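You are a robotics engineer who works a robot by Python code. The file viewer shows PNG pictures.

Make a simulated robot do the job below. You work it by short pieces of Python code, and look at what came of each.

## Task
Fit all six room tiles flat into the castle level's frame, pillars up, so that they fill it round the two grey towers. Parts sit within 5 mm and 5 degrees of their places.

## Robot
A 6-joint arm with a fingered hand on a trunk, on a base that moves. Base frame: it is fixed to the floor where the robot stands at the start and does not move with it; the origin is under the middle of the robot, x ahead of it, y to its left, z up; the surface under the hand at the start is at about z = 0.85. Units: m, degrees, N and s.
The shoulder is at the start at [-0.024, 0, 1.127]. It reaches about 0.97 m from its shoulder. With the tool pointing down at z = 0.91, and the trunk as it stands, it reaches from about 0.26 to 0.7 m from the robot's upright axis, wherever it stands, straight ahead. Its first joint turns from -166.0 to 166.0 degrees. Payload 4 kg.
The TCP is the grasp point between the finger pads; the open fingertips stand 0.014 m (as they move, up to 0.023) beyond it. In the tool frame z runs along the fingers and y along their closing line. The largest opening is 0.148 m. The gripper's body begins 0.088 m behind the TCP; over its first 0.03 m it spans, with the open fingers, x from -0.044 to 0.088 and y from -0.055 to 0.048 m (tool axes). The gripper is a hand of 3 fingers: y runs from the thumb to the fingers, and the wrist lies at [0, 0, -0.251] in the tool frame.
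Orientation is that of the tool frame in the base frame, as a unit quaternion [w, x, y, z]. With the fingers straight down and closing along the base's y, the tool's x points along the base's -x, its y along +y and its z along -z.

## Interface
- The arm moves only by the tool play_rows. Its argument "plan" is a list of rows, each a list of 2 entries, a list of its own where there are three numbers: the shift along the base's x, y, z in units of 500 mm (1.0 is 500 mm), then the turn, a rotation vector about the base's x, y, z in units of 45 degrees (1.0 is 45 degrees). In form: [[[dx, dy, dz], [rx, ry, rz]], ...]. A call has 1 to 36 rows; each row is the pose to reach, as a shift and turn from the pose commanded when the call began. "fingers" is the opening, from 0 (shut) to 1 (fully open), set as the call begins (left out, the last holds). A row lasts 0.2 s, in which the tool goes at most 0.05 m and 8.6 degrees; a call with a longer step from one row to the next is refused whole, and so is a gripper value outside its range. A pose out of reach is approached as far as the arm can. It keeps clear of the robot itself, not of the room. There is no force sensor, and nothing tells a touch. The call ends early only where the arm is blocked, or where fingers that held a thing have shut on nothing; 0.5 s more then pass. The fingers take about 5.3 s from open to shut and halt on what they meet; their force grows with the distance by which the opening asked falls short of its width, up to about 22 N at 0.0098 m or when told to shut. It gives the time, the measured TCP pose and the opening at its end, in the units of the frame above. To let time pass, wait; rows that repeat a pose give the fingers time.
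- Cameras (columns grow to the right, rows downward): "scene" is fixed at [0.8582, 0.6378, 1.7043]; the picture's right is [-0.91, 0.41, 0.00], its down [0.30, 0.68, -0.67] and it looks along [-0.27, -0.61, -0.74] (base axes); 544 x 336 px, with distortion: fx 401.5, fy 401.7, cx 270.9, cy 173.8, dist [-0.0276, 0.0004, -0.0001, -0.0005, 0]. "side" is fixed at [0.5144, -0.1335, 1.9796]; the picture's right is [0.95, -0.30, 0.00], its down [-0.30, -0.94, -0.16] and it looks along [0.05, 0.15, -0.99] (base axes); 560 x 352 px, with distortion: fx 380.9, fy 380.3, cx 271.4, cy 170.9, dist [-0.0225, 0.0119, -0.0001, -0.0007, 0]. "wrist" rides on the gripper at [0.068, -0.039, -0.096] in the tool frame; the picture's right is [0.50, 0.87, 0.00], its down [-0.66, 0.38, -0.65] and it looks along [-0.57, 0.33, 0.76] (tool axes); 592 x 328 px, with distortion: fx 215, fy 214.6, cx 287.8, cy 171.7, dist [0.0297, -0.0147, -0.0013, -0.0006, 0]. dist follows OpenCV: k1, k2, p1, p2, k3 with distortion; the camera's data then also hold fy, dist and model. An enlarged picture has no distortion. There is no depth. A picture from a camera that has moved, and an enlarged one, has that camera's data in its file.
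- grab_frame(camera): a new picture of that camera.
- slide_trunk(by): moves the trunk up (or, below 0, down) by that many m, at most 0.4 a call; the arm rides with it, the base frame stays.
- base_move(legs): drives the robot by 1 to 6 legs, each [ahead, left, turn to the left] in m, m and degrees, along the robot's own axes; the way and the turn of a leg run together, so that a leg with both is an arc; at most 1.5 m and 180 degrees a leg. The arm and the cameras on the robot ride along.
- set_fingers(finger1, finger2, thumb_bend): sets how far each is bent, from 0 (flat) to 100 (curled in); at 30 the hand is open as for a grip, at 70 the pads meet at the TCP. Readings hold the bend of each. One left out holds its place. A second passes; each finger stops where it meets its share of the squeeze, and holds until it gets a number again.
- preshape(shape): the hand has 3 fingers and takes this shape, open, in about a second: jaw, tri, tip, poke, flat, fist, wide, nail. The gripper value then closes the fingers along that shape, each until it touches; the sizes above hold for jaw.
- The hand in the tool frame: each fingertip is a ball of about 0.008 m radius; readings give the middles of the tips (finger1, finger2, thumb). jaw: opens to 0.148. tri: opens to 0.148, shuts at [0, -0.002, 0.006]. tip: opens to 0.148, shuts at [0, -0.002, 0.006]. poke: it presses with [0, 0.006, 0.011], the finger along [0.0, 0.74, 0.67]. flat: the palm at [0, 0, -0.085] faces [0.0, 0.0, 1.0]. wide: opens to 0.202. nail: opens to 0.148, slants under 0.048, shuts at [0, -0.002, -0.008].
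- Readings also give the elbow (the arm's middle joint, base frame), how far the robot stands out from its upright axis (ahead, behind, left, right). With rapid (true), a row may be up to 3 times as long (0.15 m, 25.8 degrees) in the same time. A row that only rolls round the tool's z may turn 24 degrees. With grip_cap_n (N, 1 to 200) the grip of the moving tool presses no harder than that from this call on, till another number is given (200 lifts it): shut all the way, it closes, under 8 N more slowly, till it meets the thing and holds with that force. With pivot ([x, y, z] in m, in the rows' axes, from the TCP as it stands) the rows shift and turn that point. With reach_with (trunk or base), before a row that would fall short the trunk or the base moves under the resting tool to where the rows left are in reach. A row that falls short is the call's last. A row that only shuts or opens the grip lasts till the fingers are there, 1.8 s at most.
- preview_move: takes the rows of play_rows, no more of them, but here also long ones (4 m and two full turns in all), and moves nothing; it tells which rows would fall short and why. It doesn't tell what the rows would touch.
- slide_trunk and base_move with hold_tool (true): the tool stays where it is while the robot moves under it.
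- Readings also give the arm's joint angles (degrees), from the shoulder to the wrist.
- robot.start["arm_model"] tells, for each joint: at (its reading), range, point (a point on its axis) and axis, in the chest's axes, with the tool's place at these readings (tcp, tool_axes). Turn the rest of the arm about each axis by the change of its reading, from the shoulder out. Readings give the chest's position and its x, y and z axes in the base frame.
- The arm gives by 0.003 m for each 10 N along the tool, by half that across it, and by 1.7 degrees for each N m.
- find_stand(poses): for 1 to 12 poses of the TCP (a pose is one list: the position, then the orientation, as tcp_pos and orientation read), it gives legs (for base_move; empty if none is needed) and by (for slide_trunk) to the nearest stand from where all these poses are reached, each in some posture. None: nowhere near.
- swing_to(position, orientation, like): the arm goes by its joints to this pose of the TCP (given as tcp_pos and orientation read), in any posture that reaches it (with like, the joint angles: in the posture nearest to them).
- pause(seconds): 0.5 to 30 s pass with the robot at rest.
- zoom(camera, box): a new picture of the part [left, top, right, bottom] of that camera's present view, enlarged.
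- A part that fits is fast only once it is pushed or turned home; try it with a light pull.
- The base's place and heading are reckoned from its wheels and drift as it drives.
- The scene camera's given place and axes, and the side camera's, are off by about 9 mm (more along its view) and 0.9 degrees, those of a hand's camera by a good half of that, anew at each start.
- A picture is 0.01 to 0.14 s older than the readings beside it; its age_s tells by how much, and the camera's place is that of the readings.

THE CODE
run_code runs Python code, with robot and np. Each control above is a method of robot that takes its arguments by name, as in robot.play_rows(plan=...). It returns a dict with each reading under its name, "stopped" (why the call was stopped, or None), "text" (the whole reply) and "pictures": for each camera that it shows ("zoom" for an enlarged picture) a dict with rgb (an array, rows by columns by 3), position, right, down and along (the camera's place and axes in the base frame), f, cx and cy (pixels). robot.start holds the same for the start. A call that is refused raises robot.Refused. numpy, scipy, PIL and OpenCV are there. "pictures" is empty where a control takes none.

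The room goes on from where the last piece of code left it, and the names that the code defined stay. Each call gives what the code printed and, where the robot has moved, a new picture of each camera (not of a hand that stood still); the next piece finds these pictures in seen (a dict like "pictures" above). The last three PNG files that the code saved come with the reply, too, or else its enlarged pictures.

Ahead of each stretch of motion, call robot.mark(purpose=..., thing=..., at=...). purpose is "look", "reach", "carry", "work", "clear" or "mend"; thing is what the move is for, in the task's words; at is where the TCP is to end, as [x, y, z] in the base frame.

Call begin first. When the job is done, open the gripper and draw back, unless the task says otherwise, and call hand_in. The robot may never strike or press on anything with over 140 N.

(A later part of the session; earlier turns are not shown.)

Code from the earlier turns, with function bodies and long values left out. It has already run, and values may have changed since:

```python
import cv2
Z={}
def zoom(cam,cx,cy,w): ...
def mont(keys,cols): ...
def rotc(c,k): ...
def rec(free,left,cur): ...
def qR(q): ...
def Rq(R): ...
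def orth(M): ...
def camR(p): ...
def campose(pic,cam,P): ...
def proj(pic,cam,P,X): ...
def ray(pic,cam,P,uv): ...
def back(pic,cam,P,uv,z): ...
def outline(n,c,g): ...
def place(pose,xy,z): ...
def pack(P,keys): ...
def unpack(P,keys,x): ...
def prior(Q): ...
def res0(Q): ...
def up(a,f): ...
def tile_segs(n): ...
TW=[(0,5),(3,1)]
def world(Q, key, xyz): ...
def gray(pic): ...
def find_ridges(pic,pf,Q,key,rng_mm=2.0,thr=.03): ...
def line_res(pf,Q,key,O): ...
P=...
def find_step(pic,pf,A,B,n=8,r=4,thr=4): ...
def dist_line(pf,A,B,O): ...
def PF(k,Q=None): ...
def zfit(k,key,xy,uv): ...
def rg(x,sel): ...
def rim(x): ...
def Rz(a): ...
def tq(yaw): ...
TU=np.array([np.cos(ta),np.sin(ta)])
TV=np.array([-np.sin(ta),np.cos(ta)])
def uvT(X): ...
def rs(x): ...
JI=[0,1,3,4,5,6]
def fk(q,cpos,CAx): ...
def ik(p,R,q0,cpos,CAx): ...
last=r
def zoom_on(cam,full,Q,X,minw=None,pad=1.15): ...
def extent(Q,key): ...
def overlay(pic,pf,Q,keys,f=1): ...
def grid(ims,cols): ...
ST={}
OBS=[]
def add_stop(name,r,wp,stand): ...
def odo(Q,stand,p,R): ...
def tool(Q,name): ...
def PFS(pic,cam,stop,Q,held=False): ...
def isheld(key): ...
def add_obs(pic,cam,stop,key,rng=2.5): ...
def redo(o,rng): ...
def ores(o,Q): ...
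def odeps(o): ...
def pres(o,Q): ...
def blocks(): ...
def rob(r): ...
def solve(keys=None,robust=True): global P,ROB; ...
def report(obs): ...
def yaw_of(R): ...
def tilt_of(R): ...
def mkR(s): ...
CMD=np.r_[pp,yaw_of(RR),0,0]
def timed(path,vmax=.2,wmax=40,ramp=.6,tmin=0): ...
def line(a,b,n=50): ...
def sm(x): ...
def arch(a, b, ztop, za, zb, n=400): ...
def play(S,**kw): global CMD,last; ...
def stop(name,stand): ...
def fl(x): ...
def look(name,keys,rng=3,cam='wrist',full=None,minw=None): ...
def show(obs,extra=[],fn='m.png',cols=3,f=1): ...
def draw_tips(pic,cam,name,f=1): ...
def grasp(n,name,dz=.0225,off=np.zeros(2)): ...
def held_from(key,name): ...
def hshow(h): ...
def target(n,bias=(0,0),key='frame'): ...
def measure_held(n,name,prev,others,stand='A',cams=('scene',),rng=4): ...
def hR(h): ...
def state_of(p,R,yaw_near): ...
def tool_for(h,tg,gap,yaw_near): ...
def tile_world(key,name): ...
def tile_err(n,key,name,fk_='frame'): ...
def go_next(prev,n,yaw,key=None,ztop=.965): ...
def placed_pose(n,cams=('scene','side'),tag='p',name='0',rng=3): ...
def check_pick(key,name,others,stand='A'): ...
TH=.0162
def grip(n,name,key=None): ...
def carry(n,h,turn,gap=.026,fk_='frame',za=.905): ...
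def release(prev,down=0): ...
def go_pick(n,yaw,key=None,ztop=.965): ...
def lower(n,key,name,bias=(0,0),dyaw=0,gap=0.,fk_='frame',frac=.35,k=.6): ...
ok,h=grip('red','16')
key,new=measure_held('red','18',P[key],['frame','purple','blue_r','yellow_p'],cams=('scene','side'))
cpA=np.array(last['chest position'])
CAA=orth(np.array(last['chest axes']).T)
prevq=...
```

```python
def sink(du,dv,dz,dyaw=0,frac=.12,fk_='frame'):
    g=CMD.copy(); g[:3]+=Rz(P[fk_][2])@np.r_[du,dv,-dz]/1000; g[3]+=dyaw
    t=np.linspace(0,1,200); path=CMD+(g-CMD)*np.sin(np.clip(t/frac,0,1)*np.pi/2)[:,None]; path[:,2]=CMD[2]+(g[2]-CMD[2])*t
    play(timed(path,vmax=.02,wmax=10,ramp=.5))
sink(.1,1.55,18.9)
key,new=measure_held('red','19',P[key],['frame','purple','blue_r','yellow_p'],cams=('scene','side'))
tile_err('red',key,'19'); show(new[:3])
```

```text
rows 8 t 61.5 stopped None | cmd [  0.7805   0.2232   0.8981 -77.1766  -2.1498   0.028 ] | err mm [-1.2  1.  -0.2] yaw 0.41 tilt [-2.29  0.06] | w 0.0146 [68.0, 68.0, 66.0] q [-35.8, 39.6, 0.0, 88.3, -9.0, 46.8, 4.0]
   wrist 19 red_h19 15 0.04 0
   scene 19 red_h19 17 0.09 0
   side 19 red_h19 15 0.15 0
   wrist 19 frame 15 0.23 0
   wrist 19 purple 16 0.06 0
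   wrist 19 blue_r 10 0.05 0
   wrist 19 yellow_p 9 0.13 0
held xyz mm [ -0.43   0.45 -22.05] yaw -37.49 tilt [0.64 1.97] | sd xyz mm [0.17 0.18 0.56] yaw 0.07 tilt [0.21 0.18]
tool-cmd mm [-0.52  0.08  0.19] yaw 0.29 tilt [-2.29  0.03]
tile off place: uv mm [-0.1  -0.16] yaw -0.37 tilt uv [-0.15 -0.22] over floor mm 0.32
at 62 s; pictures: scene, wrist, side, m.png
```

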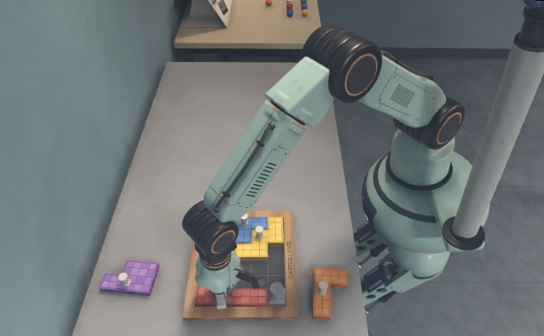

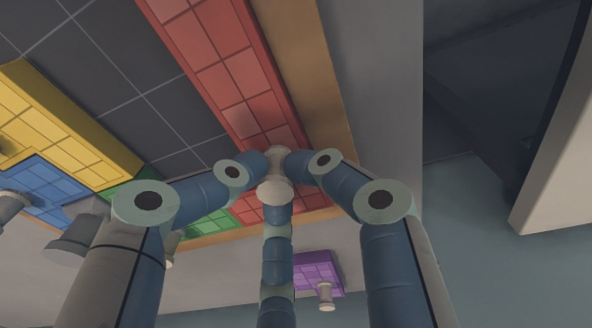

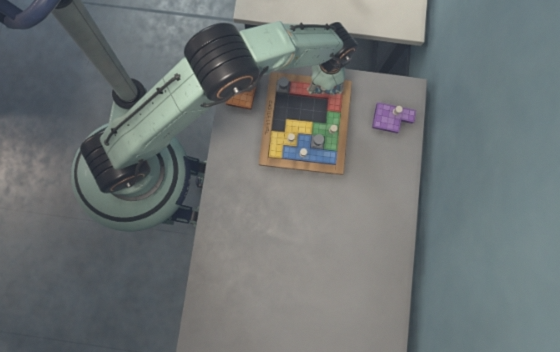

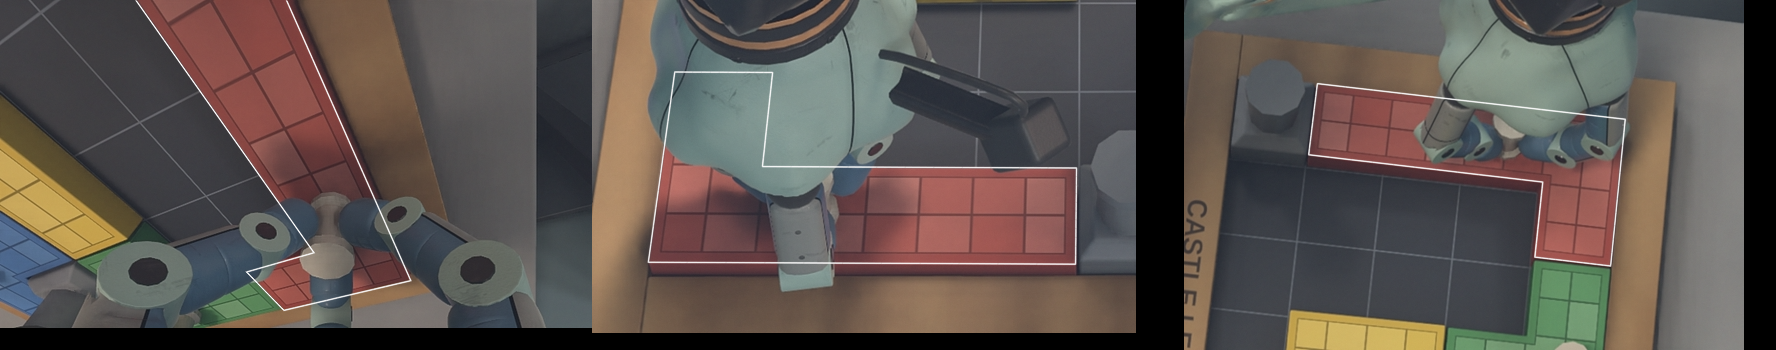

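```python
print(ik(np.r_[P['orange'][:2],.889],mkR([0,0,0,-118,0,0]),last['joint angles'],cpA,CAA), ik(np.r_[target('orange')[:2],.898],mkR([0,0,0,67,0,0]),[-30,20,0,120,0,30,-130],cpA,CAA))
release('red'); go_pick('orange',-118)
new=check_pick('orange','20',['frame','blue_r','yellow_p'])
new+=placed_pose('red')
show(new)
```

```text
(array([-51.2193,  23.7167,   0.    , 127.1646, -13.8828,  25.0545,  67.0345]), np.float64(1.356884104785484e-08)) (array([ -34.7148,   24.0785,    0.    ,  120.5443,   -8.6738,   29.4872, -139.5157]), np.float64(7.818746742242574e-13))
rows 1 t 62.8 stopped None | cmd [  0.7805   0.2232   0.8981 -77.1766  -2.1498   0.028 ] | err mm [-1.3  1.   0.1] yaw 0.34 tilt [-2.29  0.06] | w 0.0403 [59.0, 60.0, 59.0] q [-35.8, 39.6, 0.0, 88.3, -9.0, 46.8, 4.1]
rows 14 t 65.8 stopped None | cmd [   0.5698    0.2994    0.8888 -118.        0.        0.    ] | err mm [-1.9  2.1 -1.3] yaw 0.1 tilt [-0.16  0.04] | w 0.0405 [59.0, 59.0, 59.0] q [-51.7, 24.0, 0.0, 127.2, -14.3, 24.9, 67.8]
   wrist 20 orange 11 0.11 0
   wrist 20 frame 9 0.37 1
   wrist 20 blue_r 17 0.04 0
   wrist 20 yellow_p 17 0.07 0
pillar in tool axes mm [-0.29  2.26 20.72] tool-cmd [-1.79  1.45 -1.1 ]
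red placed: uv mm [-0.16 -0.13] yaw -0.16 top over floor 16.04 tilt [-0.07  0.06] [24, 24] sd z 0.11
at 66 s; pictures: scene, wrist, side, m.png
```

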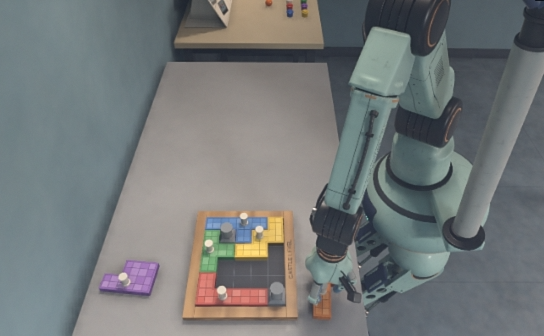

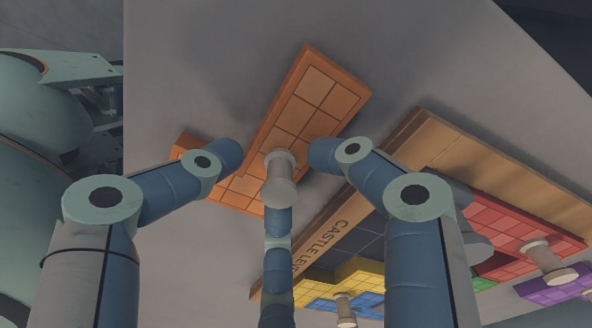

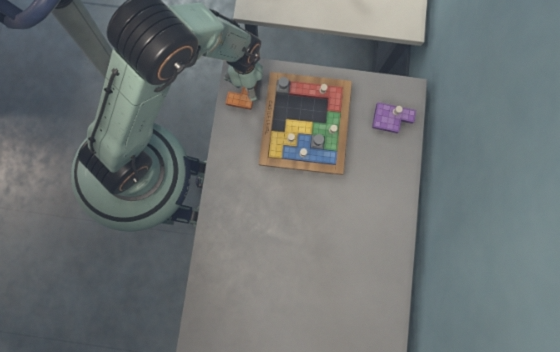

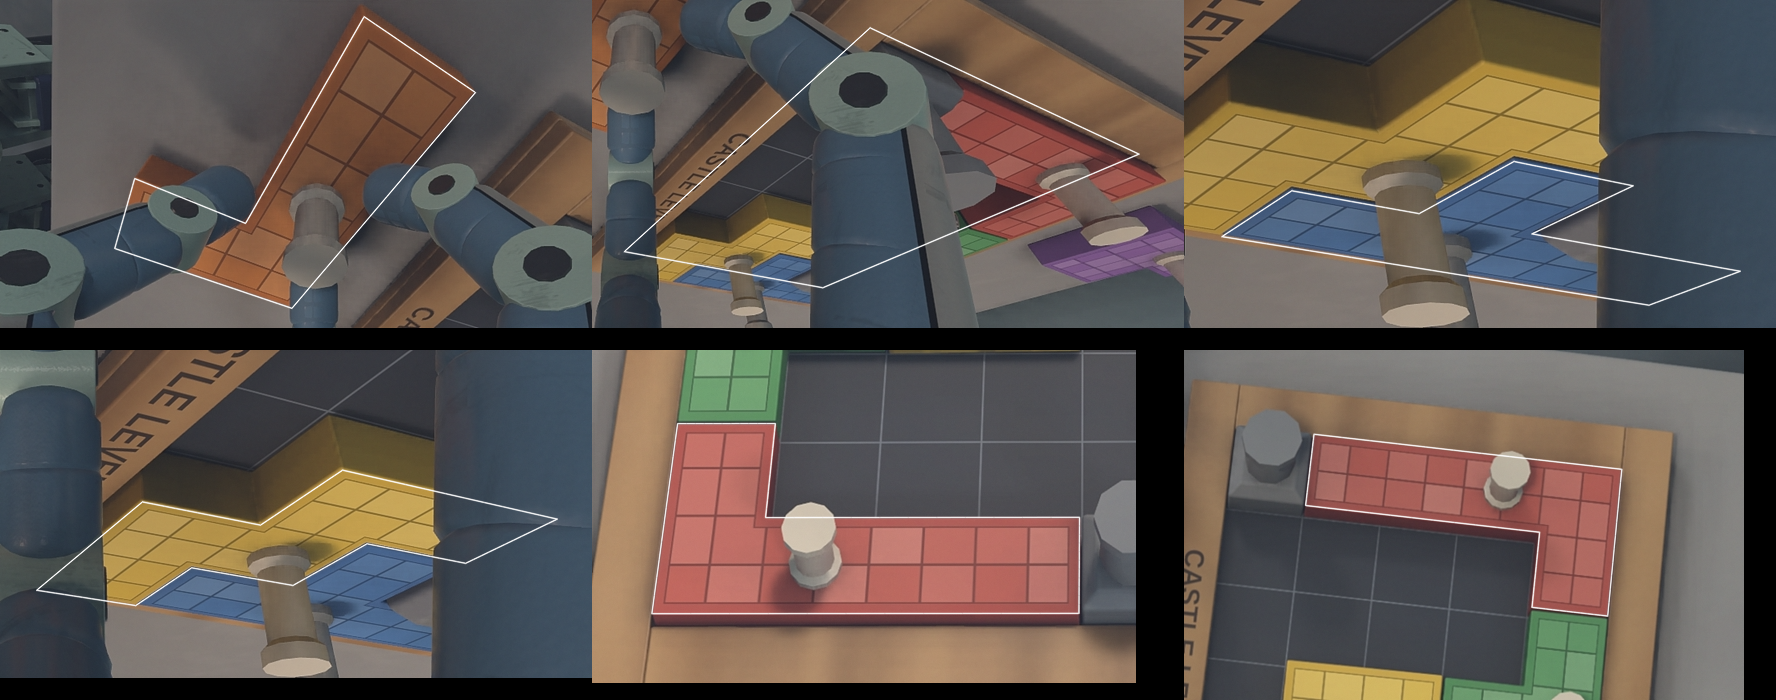

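```python
ok,h=grip('orange','20')
if ok:
    h[:2]=[.0003,0]
    carry('orange',h,185,gap=.026,za=.915)
    key,new=measure_held('orange','21',h,['frame','blue_r','green_r','yellow_p','red_p'],cams=('scene','side'))
    tile_err('orange',key,'21'); show(new)
```

```text
rows 6 t 67.4 stopped None | cmd [   0.5717    0.2981    0.8901 -118.        0.        0.    ] | err mm [-0.9  1.9 -1.6] yaw 0.1 tilt [-0.1  -0.06] | w 0.0158 [68.0, 68.0, 66.0] q [-51.4, 23.9, 0.0, 126.9, -14.0, 25.2, 67.2]
[[0.0106, 0.0058, 0.005], [-0.0112, 0.0065, 0.0053], [0.0, -0.0139, 0.005]]
rows 29 t 73.9 stopped None | cmd [ 0.6381  0.1986  0.9236 66.7758  0.      0.    ] | err mm [-0.3  1.2  0.5] yaw 0.13 tilt [ 0. -0.] | w 0.0154 [68.0, 68.0, 66.0] q [-35.2, 20.9, 0.0, 120.1, -7.9, 33.1, -140.0]
   wrist 21 orange_h21 9 0.12 0
   scene 21 orange_h21 12 0.04 0
   side 21 orange_h21 5 0.11 0
   wrist 21 frame 23 0.14 0
   wrist 21 yellow_p 10 0.2 0
   wrist 21 red_p 14 0.09 0
held xyz mm [ -0.56  -0.2  -21.33] yaw 88.47 tilt [1.61 2.65] | sd xyz mm [0.18 0.16 0.56] yaw 0.09 tilt [0.28 0.32]
tool-cmd mm [ 0.22  0.66 -0.  ] yaw 0.17 tilt [-0.    0.06]
tile off place: uv mm [ 0.17 -0.22] yaw -0.57 tilt uv [-2.7   1.62] over floor mm 26.35
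at 74 s; pictures: scene, wrist, side, m.png
```

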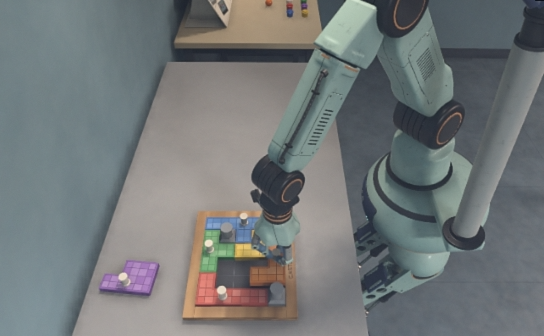

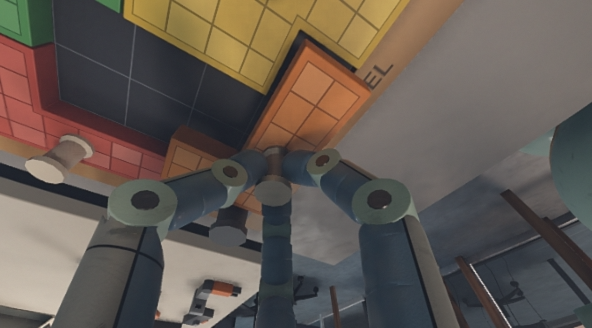

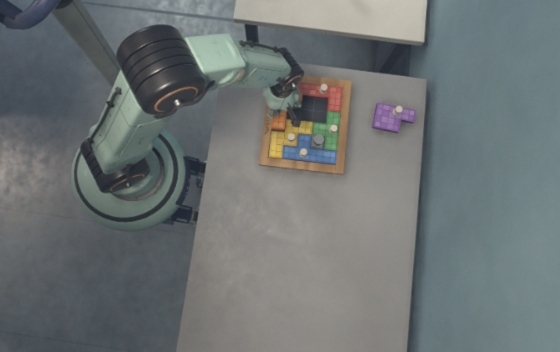

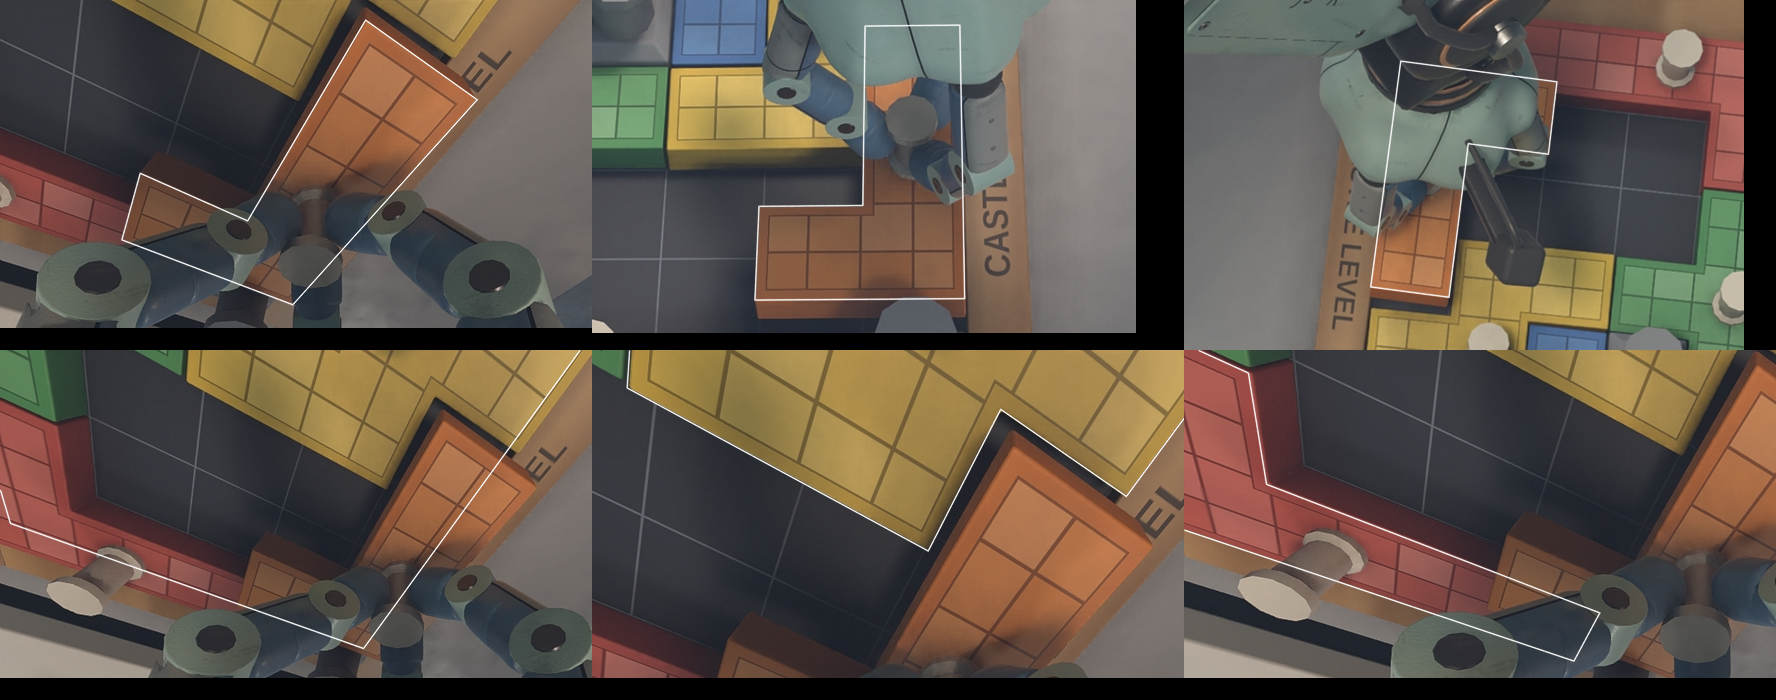

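```python
from scipy.optimize import minimize
def toF(X,fk_='frame'): return ((np.atleast_2d(X)-np.r_[P[fk_][:2],0])@Rz(P[fk_][2]))[:,:2]*1000
def dense(V,n=12): return np.concatenate([np.linspace(V[i],V[(i+1)%len(V)],n,endpoint=False) for i in range(len(V))])
def sdist(poly,pts):
    pl=poly.astype(np.float32)[:,None,:]; return min(-cv2.pointPolygonTest(pl,(float(a),float(b)),True) for a,b in pts)
def gaps(V,neigh):
    cc=P['c'][0]*1000; G={}; D=dense(V)
    G['wall']=min(V[:,0].min(),V[:,1].min(),5*cc-V[:,0].max(),6*cc-V[:,1].max())+.3
    polys={k:toF(world(P,k,outline(k.split('_')[0],P['c'][0],.00075))) for k in neigh}
    for t in TW: polys['tower%d'%t[0]]=(np.array(t)+.5)*cc+np.array([(-1,-1),(1,-1),(1,1),(-1,1)])*(cc/2-.5)
    for k,W in polys.items(): G[k]=min(sdist(W,D),sdist(V,W))
    return {k:round(float(v),2) for k,v in G.items() if v<6}
def best(n,neigh):
    def V(x): tg=target(n,x[:2]); tg[2]+=np.radians(x[2]); return toF(place(tg,outline(n,P['c'][0],.00075),0))
    s=minimize(lambda x:np.log(sum(np.exp(-4*v) for v in gaps(V(x),neigh).values())),[0,0,0],method='Nelder-Mead',options=dict(initial_simplex=np.r_[[[0,0,0]],np.eye(3)*.4]))
    print('best',s.x.round(2),gaps(V(s.x),neigh)); return s.x
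def held_gaps(n,key,name,neigh):
    X,M=tile_world(key,name); o=outline(n,P['c'][0],.00075); V=X+np.c_[o,np.full(len(o),-TH)]@M.T
    print('gaps of the underside',gaps(toF(V),neigh),'heights',((V[:,2]-P['zf'][0])*1000).round(1))
NB=['blue_r','green_r','yellow_p','red_p']
bo=best('orange',NB)
lower('orange',key,'21',bias=bo[:2],dyaw=bo[2],gap=.020,frac=.8,k=.6)
key,new=measure_held('orange','22',P[key],['frame','yellow_p','red_p'],cams=('scene','side'))
tile_err('orange',key,'22'); held_gaps('orange',key,'22',NB); show(new[:3])
```

```text
best [ 0.15 -0.72  0.  ] {'wall': 1.2, 'yellow_p': 1.16, 'red_p': 2.24, 'tower0': 1.97}
rows 4 t 75.0 stopped None | cmd [ 0.637   0.1977  0.9173 67.421   1.8321 -2.541 ] | err mm [ 0.3  0.2 -0.2] yaw 0.05 tilt [ 1.69 -2.73] | w 0.0157 [68.0, 68.0, 66.0] q [-34.3, 20.3, 0.0, 122.9, -6.4, 27.8, -142.4]
   wrist 22 orange_h22 9 0.1 0
   scene 22 orange_h22 12 0.08 0
   side 22 orange_h22 6 0.09 0
   wrist 22 frame 21 0.08 0
   wrist 22 yellow_p 10 0.11 0
   wrist 22 red_p 14 0.15 1
held xyz mm [ -0.71  -0.03 -21.32] yaw 89.01 tilt [1.2  2.78] | sd xyz mm [0.17 0.16 0.56] yaw 0.10 tilt [0.28 0.33]
tool-cmd mm [ 0.22  0.81 -0.47] yaw 0.01 tilt [ 1.68 -2.57]
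tile off place: uv mm [-0.09 -0.52] yaw 0.44 tilt uv [-0.22 -0.53] over floor mm 19.51
gaps of the underside {'wall': 0.65, 'yellow_p': 1.08, 'red_p': 1.65, 'tower0': 1.68} heights [19.9 19.6 19.1 19.8 20.  19.6]
at 75 s; pictures: scene, wrist, side, m.png
```

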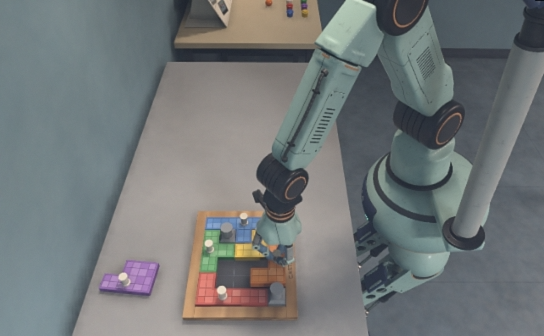

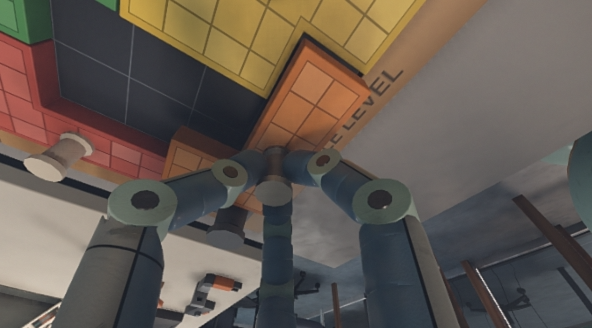

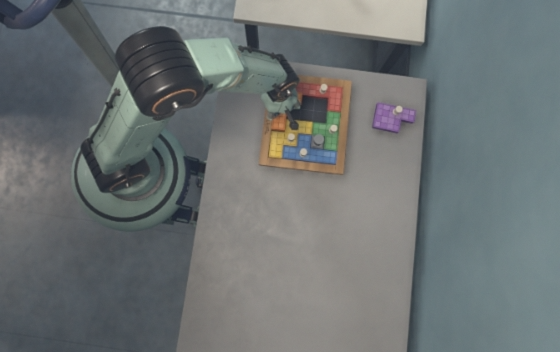

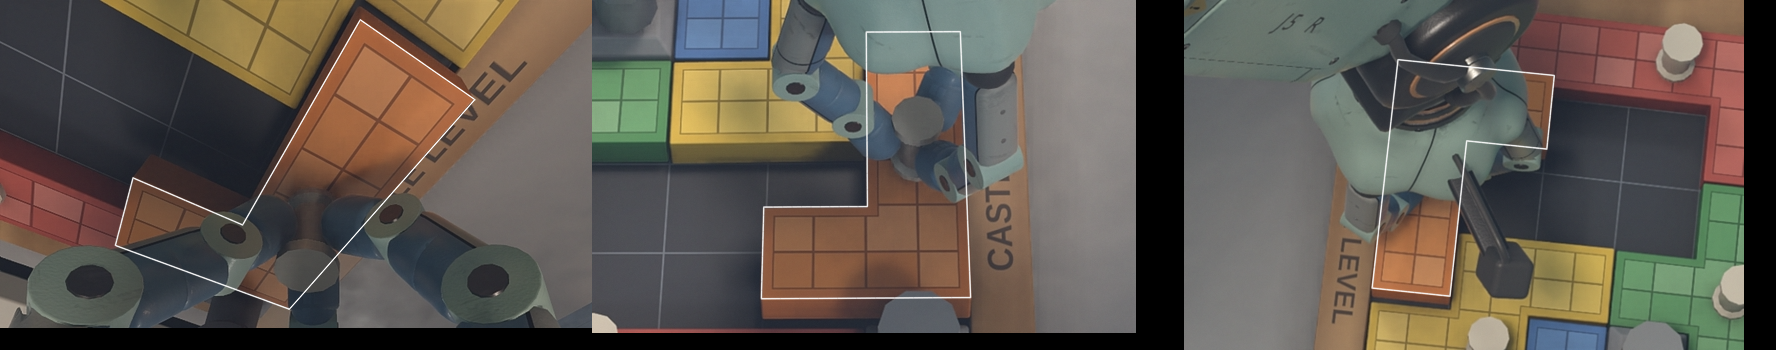

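```python
sink(.1,.3,19.8,dyaw=-.3,frac=.3)
key,new=measure_held('orange','23',P[key],['frame','yellow_p','red_p'],cams=('scene','side'))
tile_err('orange',key,'23'); held_gaps('orange',key,'23',NB)
Z['side','gap']=zoom('side',190,185,110)
show(new[:3],[Z['side','gap']['rgb']],cols=2,f=1)
sh=cpA+CAA@np.array([.03,0,0]); print('shoulder',uvT(sh),'robot',uvT(np.array(last['robot x, y, heading'])),'purple',uvT(P['purple']))
```

```text
rows 8 t 77.1 stopped None | cmd [ 0.6372  0.198   0.8975 67.121   1.8321 -2.541 ] | err mm [-0.5  1.8  0. ] yaw 0.35 tilt [ 1.69 -2.73] | w 0.0158 [68.0, 68.0, 66.0] q [-34.2, 22.8, 0.0, 123.2, -7.1, 25.0, -141.8]
   wrist 23 orange_h23 9 0.07 0
   scene 23 orange_h23 11 0.03 0
   side 23 orange_h23 6 0.1 0
   wrist 23 frame 17 0.06 0
   wrist 23 yellow_p 10 0.09 0
   wrist 23 red_p 6 0.09 0
held xyz mm [ -0.56  -0.1  -21.32] yaw 88.23 tilt [1.48 2.28] | sd xyz mm [0.16 0.15 0.56] yaw 0.10 tilt [0.27 0.33]
tool-cmd mm [-0.11  1.33  0.74] yaw 0.33 tilt [ 1.66 -2.59]
tile off place: uv mm [-0.43  0.26] yaw -0.31 tilt uv [ 0.26 -0.27] over floor mm 0.92
gaps of the underside {'wall': 0.37, 'yellow_p': 1.77, 'red_p': 1.43, 'tower0': 0.82} heights [0.7 0.6 1.1 1.5 1.3 1.1]
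shoulder [[0.1467 0.2086]] robot [[0.1724 0.2072]] purple [[0.8413 0.4971]]
at 77 s; pictures: scene, wrist, side, m.png
```

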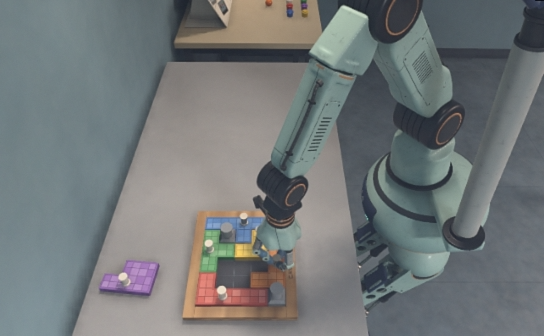

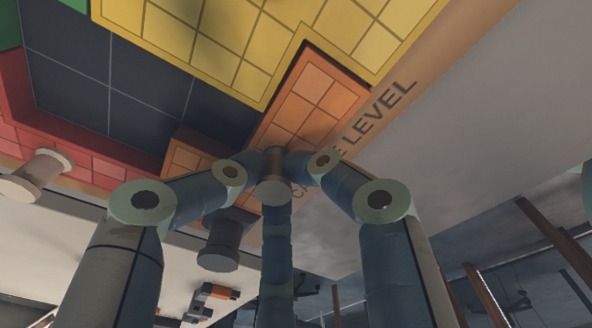

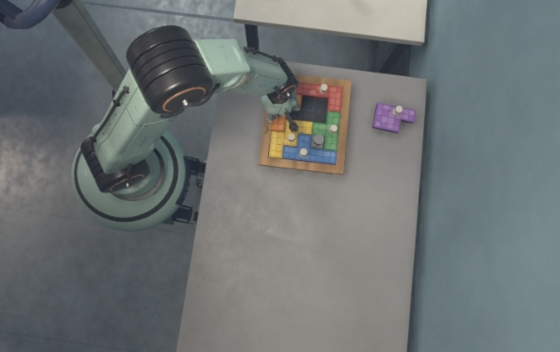

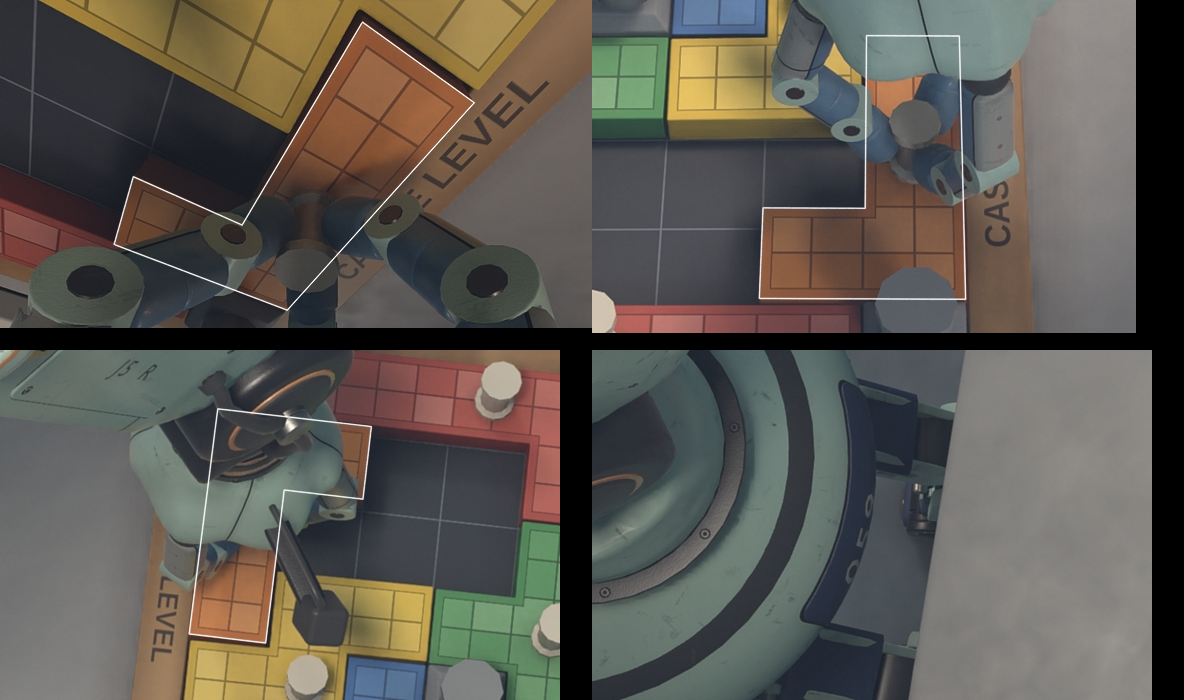

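```python
release('orange',.001)
step=.012*TU+.16*TV
g=np.r_[P['purple'][:2]-step-.025*TU,.96,36,0,0]
robot.mark(purpose='reach',thing='purple room tile',at=fl([*P['purple'][:2],.889]))
play(timed(arch(CMD,g,.965,.935,.96),vmax=.18,ramp=.8))
last=robot.base_move(legs=[[.012,.16,0]]); print(last['text'])
```

```text
rows 4 t 78.3 stopped None | cmd [ 0.6372  0.198   0.8965 67.121   1.8321 -2.541 ] | err mm [-0.6  0.1 -0.7] yaw 0.35 tilt [ 1.69 -2.73] | w 0.0397 [60.0, 60.0, 59.0] q [-34.2, 23.0, 0.0, 123.3, -7.1, 24.7, -141.8]
rows 15 t 81.6 stopped None | cmd [ 0.8715 -0.0329  0.96   36.      0.      0.    ] | err mm [ 0.1  0.4 -0.3] yaw 0.36 tilt [-0.04  0.11] | w 0.0401 [59.0, 59.0, 59.0] q [-11.2, 49.2, 0.0, 55.1, -1.5, 68.4, -139.4]
time: 87.6
tcp_pos: [0.9338, 0.0838, 0.9595]
orientation: [0.001, -0.313, 0.95, 0.0]
grip_width: 0.0401
shape: jaw
bend: [59.0, 59.0, 59.0]
fingertips: [[0.0239, 0.0141, 0.0057], [-0.0238, 0.0143, 0.0059], [0.0, -0.0281, 0.0064]]
joint angles: [-11.2, 49.1, 0.0, 55.3, -1.6, 68.2, -139.3]
elbow: [0.6059, 0.1554, 1.2997]
trunk travel left (down, up): [-0.277, 0.04]
robot x, y, heading: [0.304, 0.2352, -24.6]
stands out: [0.698, 0.277, 0.354, 0.26]
chest position: [0.2559, 0.2544, 1.1313]
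chest axes: [[0.9019, -0.4118, -0.1304], [0.4154, 0.9096, 0.0], [0.1186, -0.0542, 0.9915]]
stopped in leg 1: the robot was blocked (the scanner: something stands in the base's way); the commanded pose is now the measured one
at 88 s; pictures: scene, wrist, side
```

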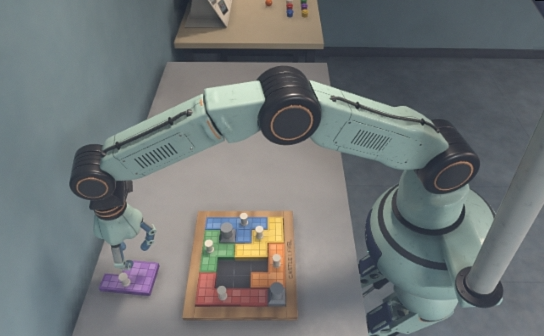

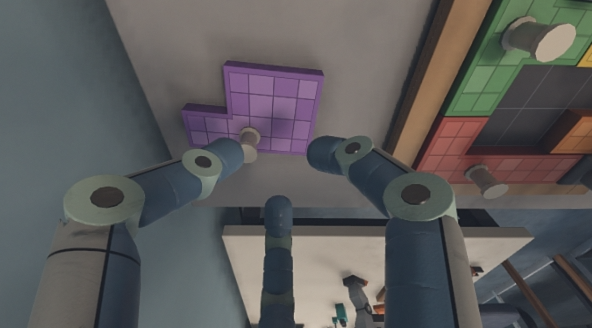

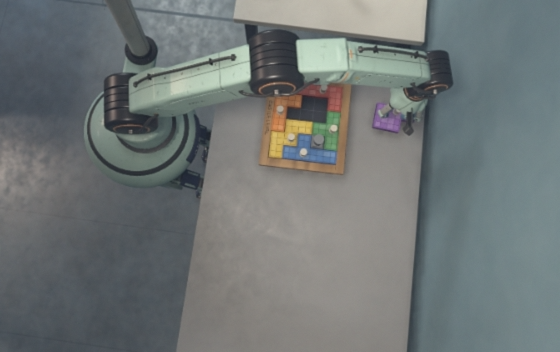

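```python
P['odoB']=np.zeros(3)
newp=placed_pose('orange')
stop('24','B')
new=look('24',['purple','red_p','green_r','frame','orange_p'],6)
solve(['T24','odoB'],robust=False)
for o in new: redo(o,1.5)
solve(); report(new); p,R=tool(P,'24'); print(P['odoB'])
CMD=state_of(p,R,36); print(CMD)
cpB=np.array(last['chest position']); CAB=orth(np.array(last['chest axes']).T)
for z in(.889,.972):
    d=(np.r_[P['purple'][:2],z]-CMD[:3])/.5
    print(robot.preview_move(plan=[[fl(d),[0,0,0]]])['text'].split('\n')[0], ik(np.r_[P['purple'][:2],z],R,last['joint angles'],cpB,CAB))
NB=['blue_r','green_r','yellow_p','red_p','orange_p']; bp=best('purple',NB)
show(new+newp)
```

```text
orange placed: uv mm [-0.59 -0.32] yaw -0.3 top over floor 15.96 tilt [-0.01  0.07] [15, 17] sd z 0.1
   wrist 24 purple 25 0.09 0
   wrist 24 red_p 22 0.14 0
   wrist 24 green_r 9 0.12 0
   wrist 24 frame 14 0.12 0
   wrist 24 orange_p 2 0.11 0
[ 0.0011  0.0012 -0.0007]
[ 0.935   0.0841  0.9597 36.3737 -0.0846 -0.126 ]
every row is in reach (array([ -12.7917,   62.9721,    0.    ,   38.9953,   -1.8157,   70.5911, -137.6253]), np.float64(2.0678516985808712e-10))
every row is in reach (array([ -12.9919,   58.5254,    0.    ,   34.2829,   -1.7667,   79.7519, -137.7159]), np.float64(4.732681575989614e-09))
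best [-0.37 -0.07  0.28] {'green_r': 1.7, 'yellow_p': 0.91, 'red_p': 1.13, 'orange_p': 1.08}
at 88 s; pictures: scene, wrist, side, m.png
```

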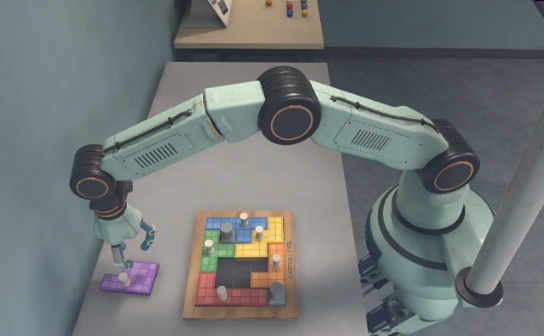

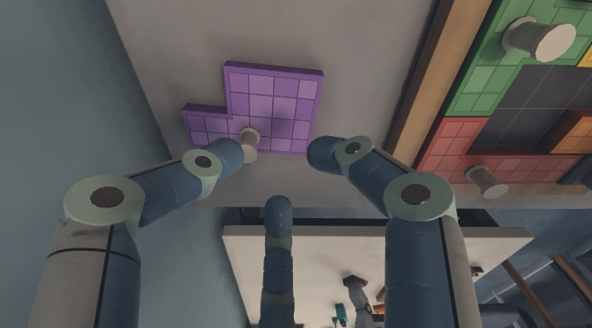

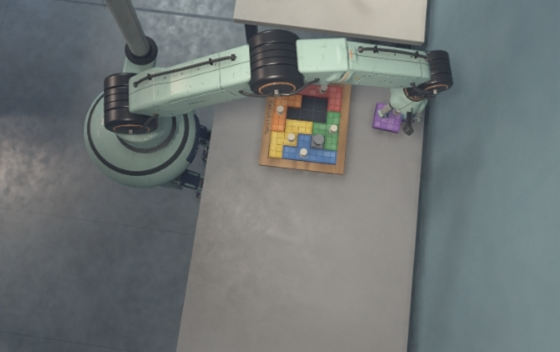

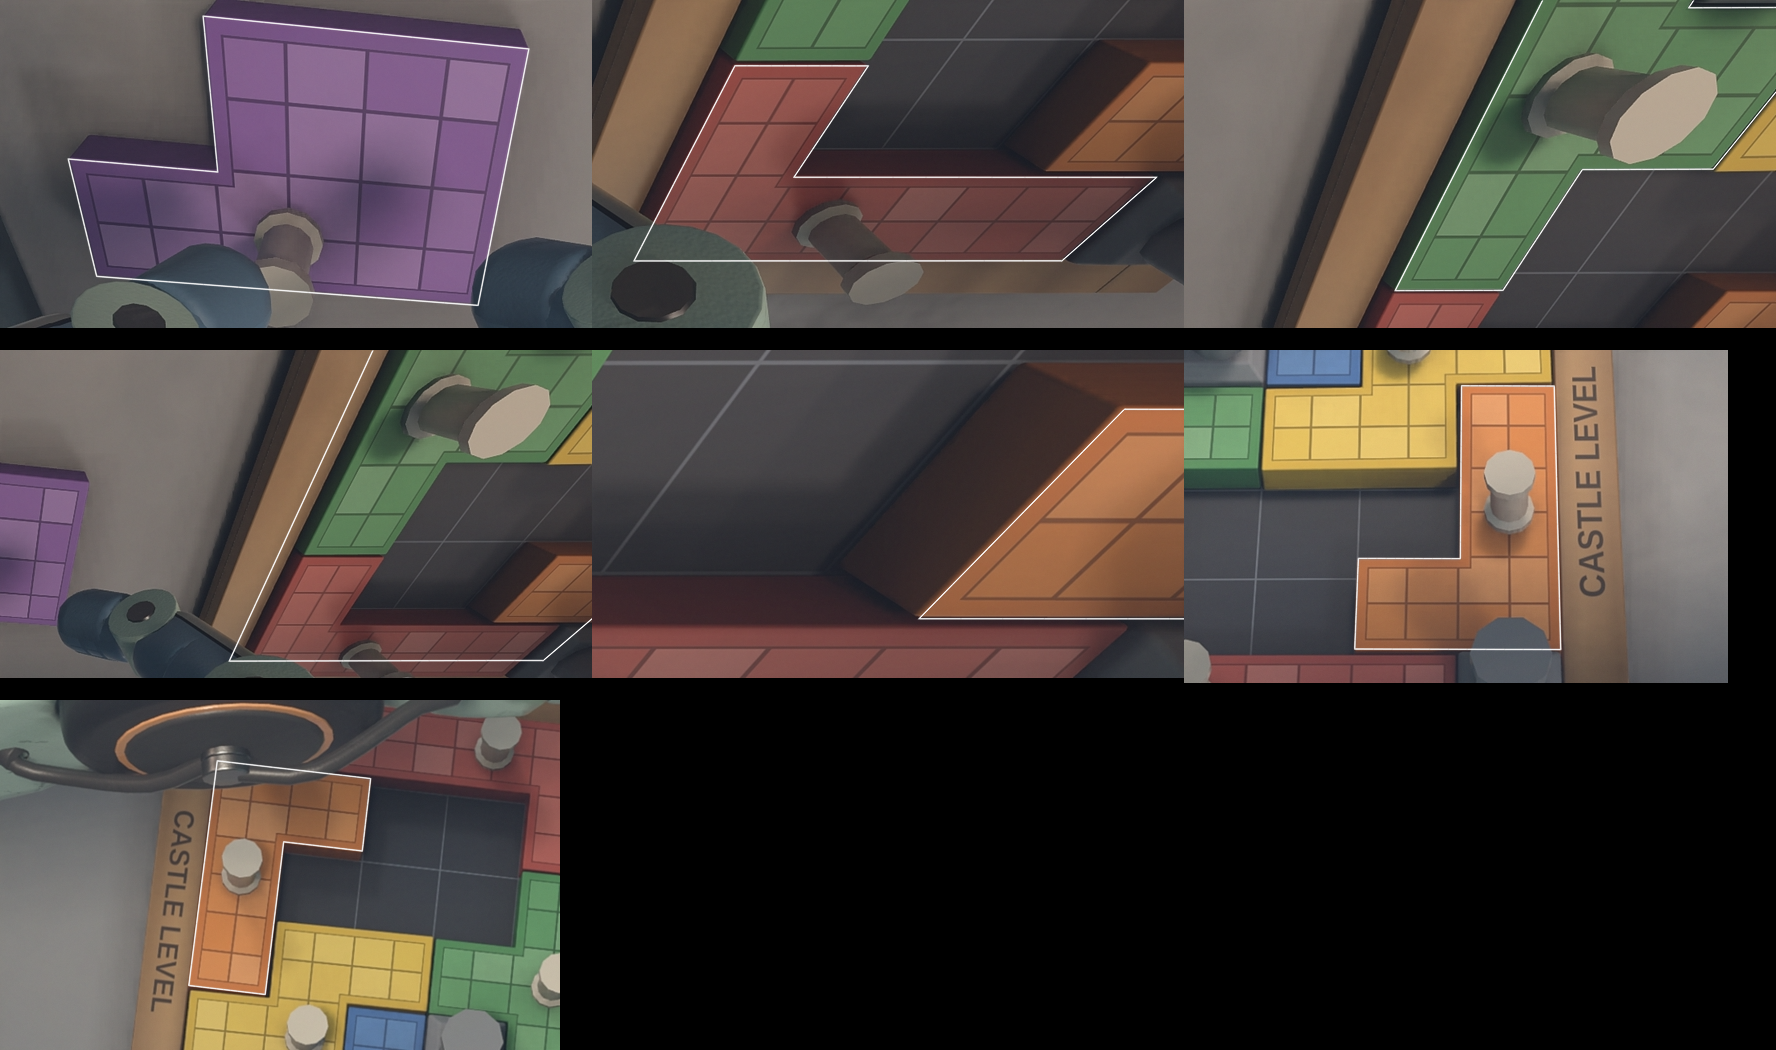

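```python
g=np.r_[P['purple'][:2],P['zt'][0]+.0218,CMD[3],0,0]
robot.mark(purpose='reach',thing='purple room tile',at=fl(g[:3]))
t=np.linspace(0,1,200); path=CMD+(g-CMD)*np.sin(np.clip(t/.55,0,1)*np.pi/2)[:,None]; path[:,2]=CMD[2]+(g[2]-CMD[2])*t
play(timed(path,vmax=.1,ramp=.7))
new=check_pick('purple','25',['red_p'],'B')
show(new)
```

```text
rows 8 t 89.4 stopped None | cmd [ 0.9725  0.0967  0.8889 36.3737  0.      0.    ] | err mm [-2.5  0.3 -0.1] yaw 0.1 tilt [ 0. -0.] | w 0.0401 [59.0, 59.0, 59.0] q [-12.7, 62.2, 0.0, 40.5, -1.8, 69.9, -137.8]
   wrist 25 purple 17 0.06 0
   wrist 25 red_p 10 0.06 0
pillar in tool axes mm [-0.27  0.14 22.9 ] tool-cmd [-0.18 -0.23  1.1 ]
at 89 s; pictures: scene, wrist, side, m.png
```

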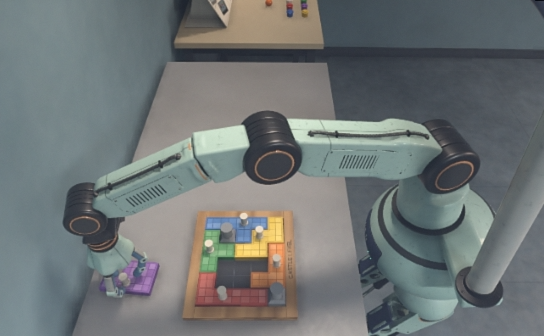

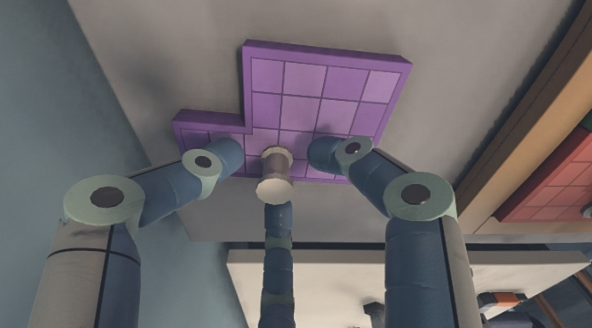

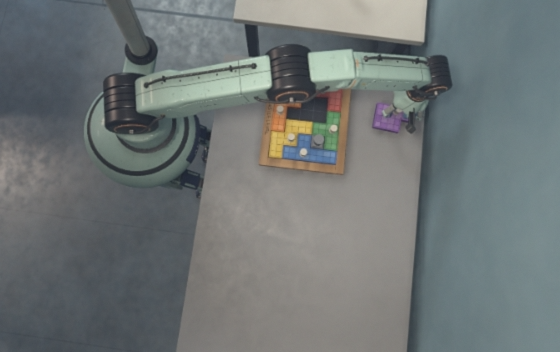

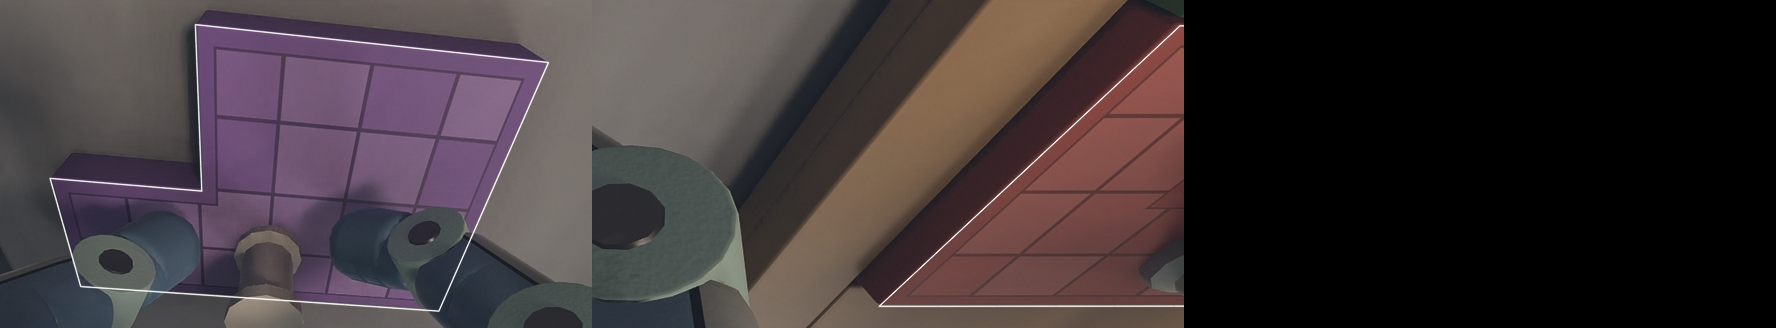

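```python
ok,h=grip('purple','25')
if ok:
    h[:2]=[0,0]
    carry('purple',h,-175,gap=.029)
    key,new=measure_held('purple','26',h,NB,stand='B',cams=('scene','side'))
    tile_err('purple',key,'26'); held_gaps('purple',key,'26',NB); show(new)
```

```text
rows 6 t 91.7 stopped None | cmd [ 0.9727  0.0969  0.888  36.3737  0.      0.    ] | err mm [-2.8 -0.1 -0.4] yaw 0.1 tilt [ 0.04 -0.11] | w 0.0144 [67.0, 68.0, 66.0] q [-12.7, 62.3, 0.0, 40.6, -1.8, 69.7, -137.8]
[[0.0117, 0.0067, 0.0045], [-0.0118, 0.0074, 0.0047], [-0.0003, -0.014, 0.0049]]
rows 28 t 97.6 stopped None | cmd [   0.7114    0.1663    0.9267 -138.103     0.        0.    ] | err mm [-2.9 -1.2 -0.2] yaw 0.19 tilt [ 0.04 -0.11] | w 0.015 [67.0, 67.0, 66.0] q [-14.8, 20.2, 0.0, 118.4, -3.4, 34.1, 40.9]
   wrist 26 purple_h26 19 0.04 0
   scene 26 purple_h26 18 0.06 0
   side 26 purple_h26 7 0.12 0
   wrist 26 blue_r 8 0.06 0
   wrist 26 green_r 5 0.09 0
   wrist 26 yellow_p 2 0.05 0
   wrist 26 red_p 10 0.13 0
   wrist 26 orange_p 13 0.05 0
held xyz mm [  1.62  -0.72 -21.74] yaw -66.47 tilt [-3.27 -5.84] | sd xyz mm [0.14 0.14 0.55] yaw 0.07 tilt [0.17 0.24]
tool-cmd mm [-0.74  0.28  0.27] yaw 0.1 tilt [-0.07 -0.1 ]
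tile off place: uv mm [-2.04 -1.26] yaw -0.46 tilt uv [-4.03  5.23] over floor mm 29.23
gaps of the underside {'green_r': -1.39, 'yellow_p': -1.72, 'red_p': 3.9, 'orange_p': -1.3} heights [25.3 36.1 33.3 29.7 26.9 19.8]
at 98 s; pictures: scene, wrist, side, m.png
```

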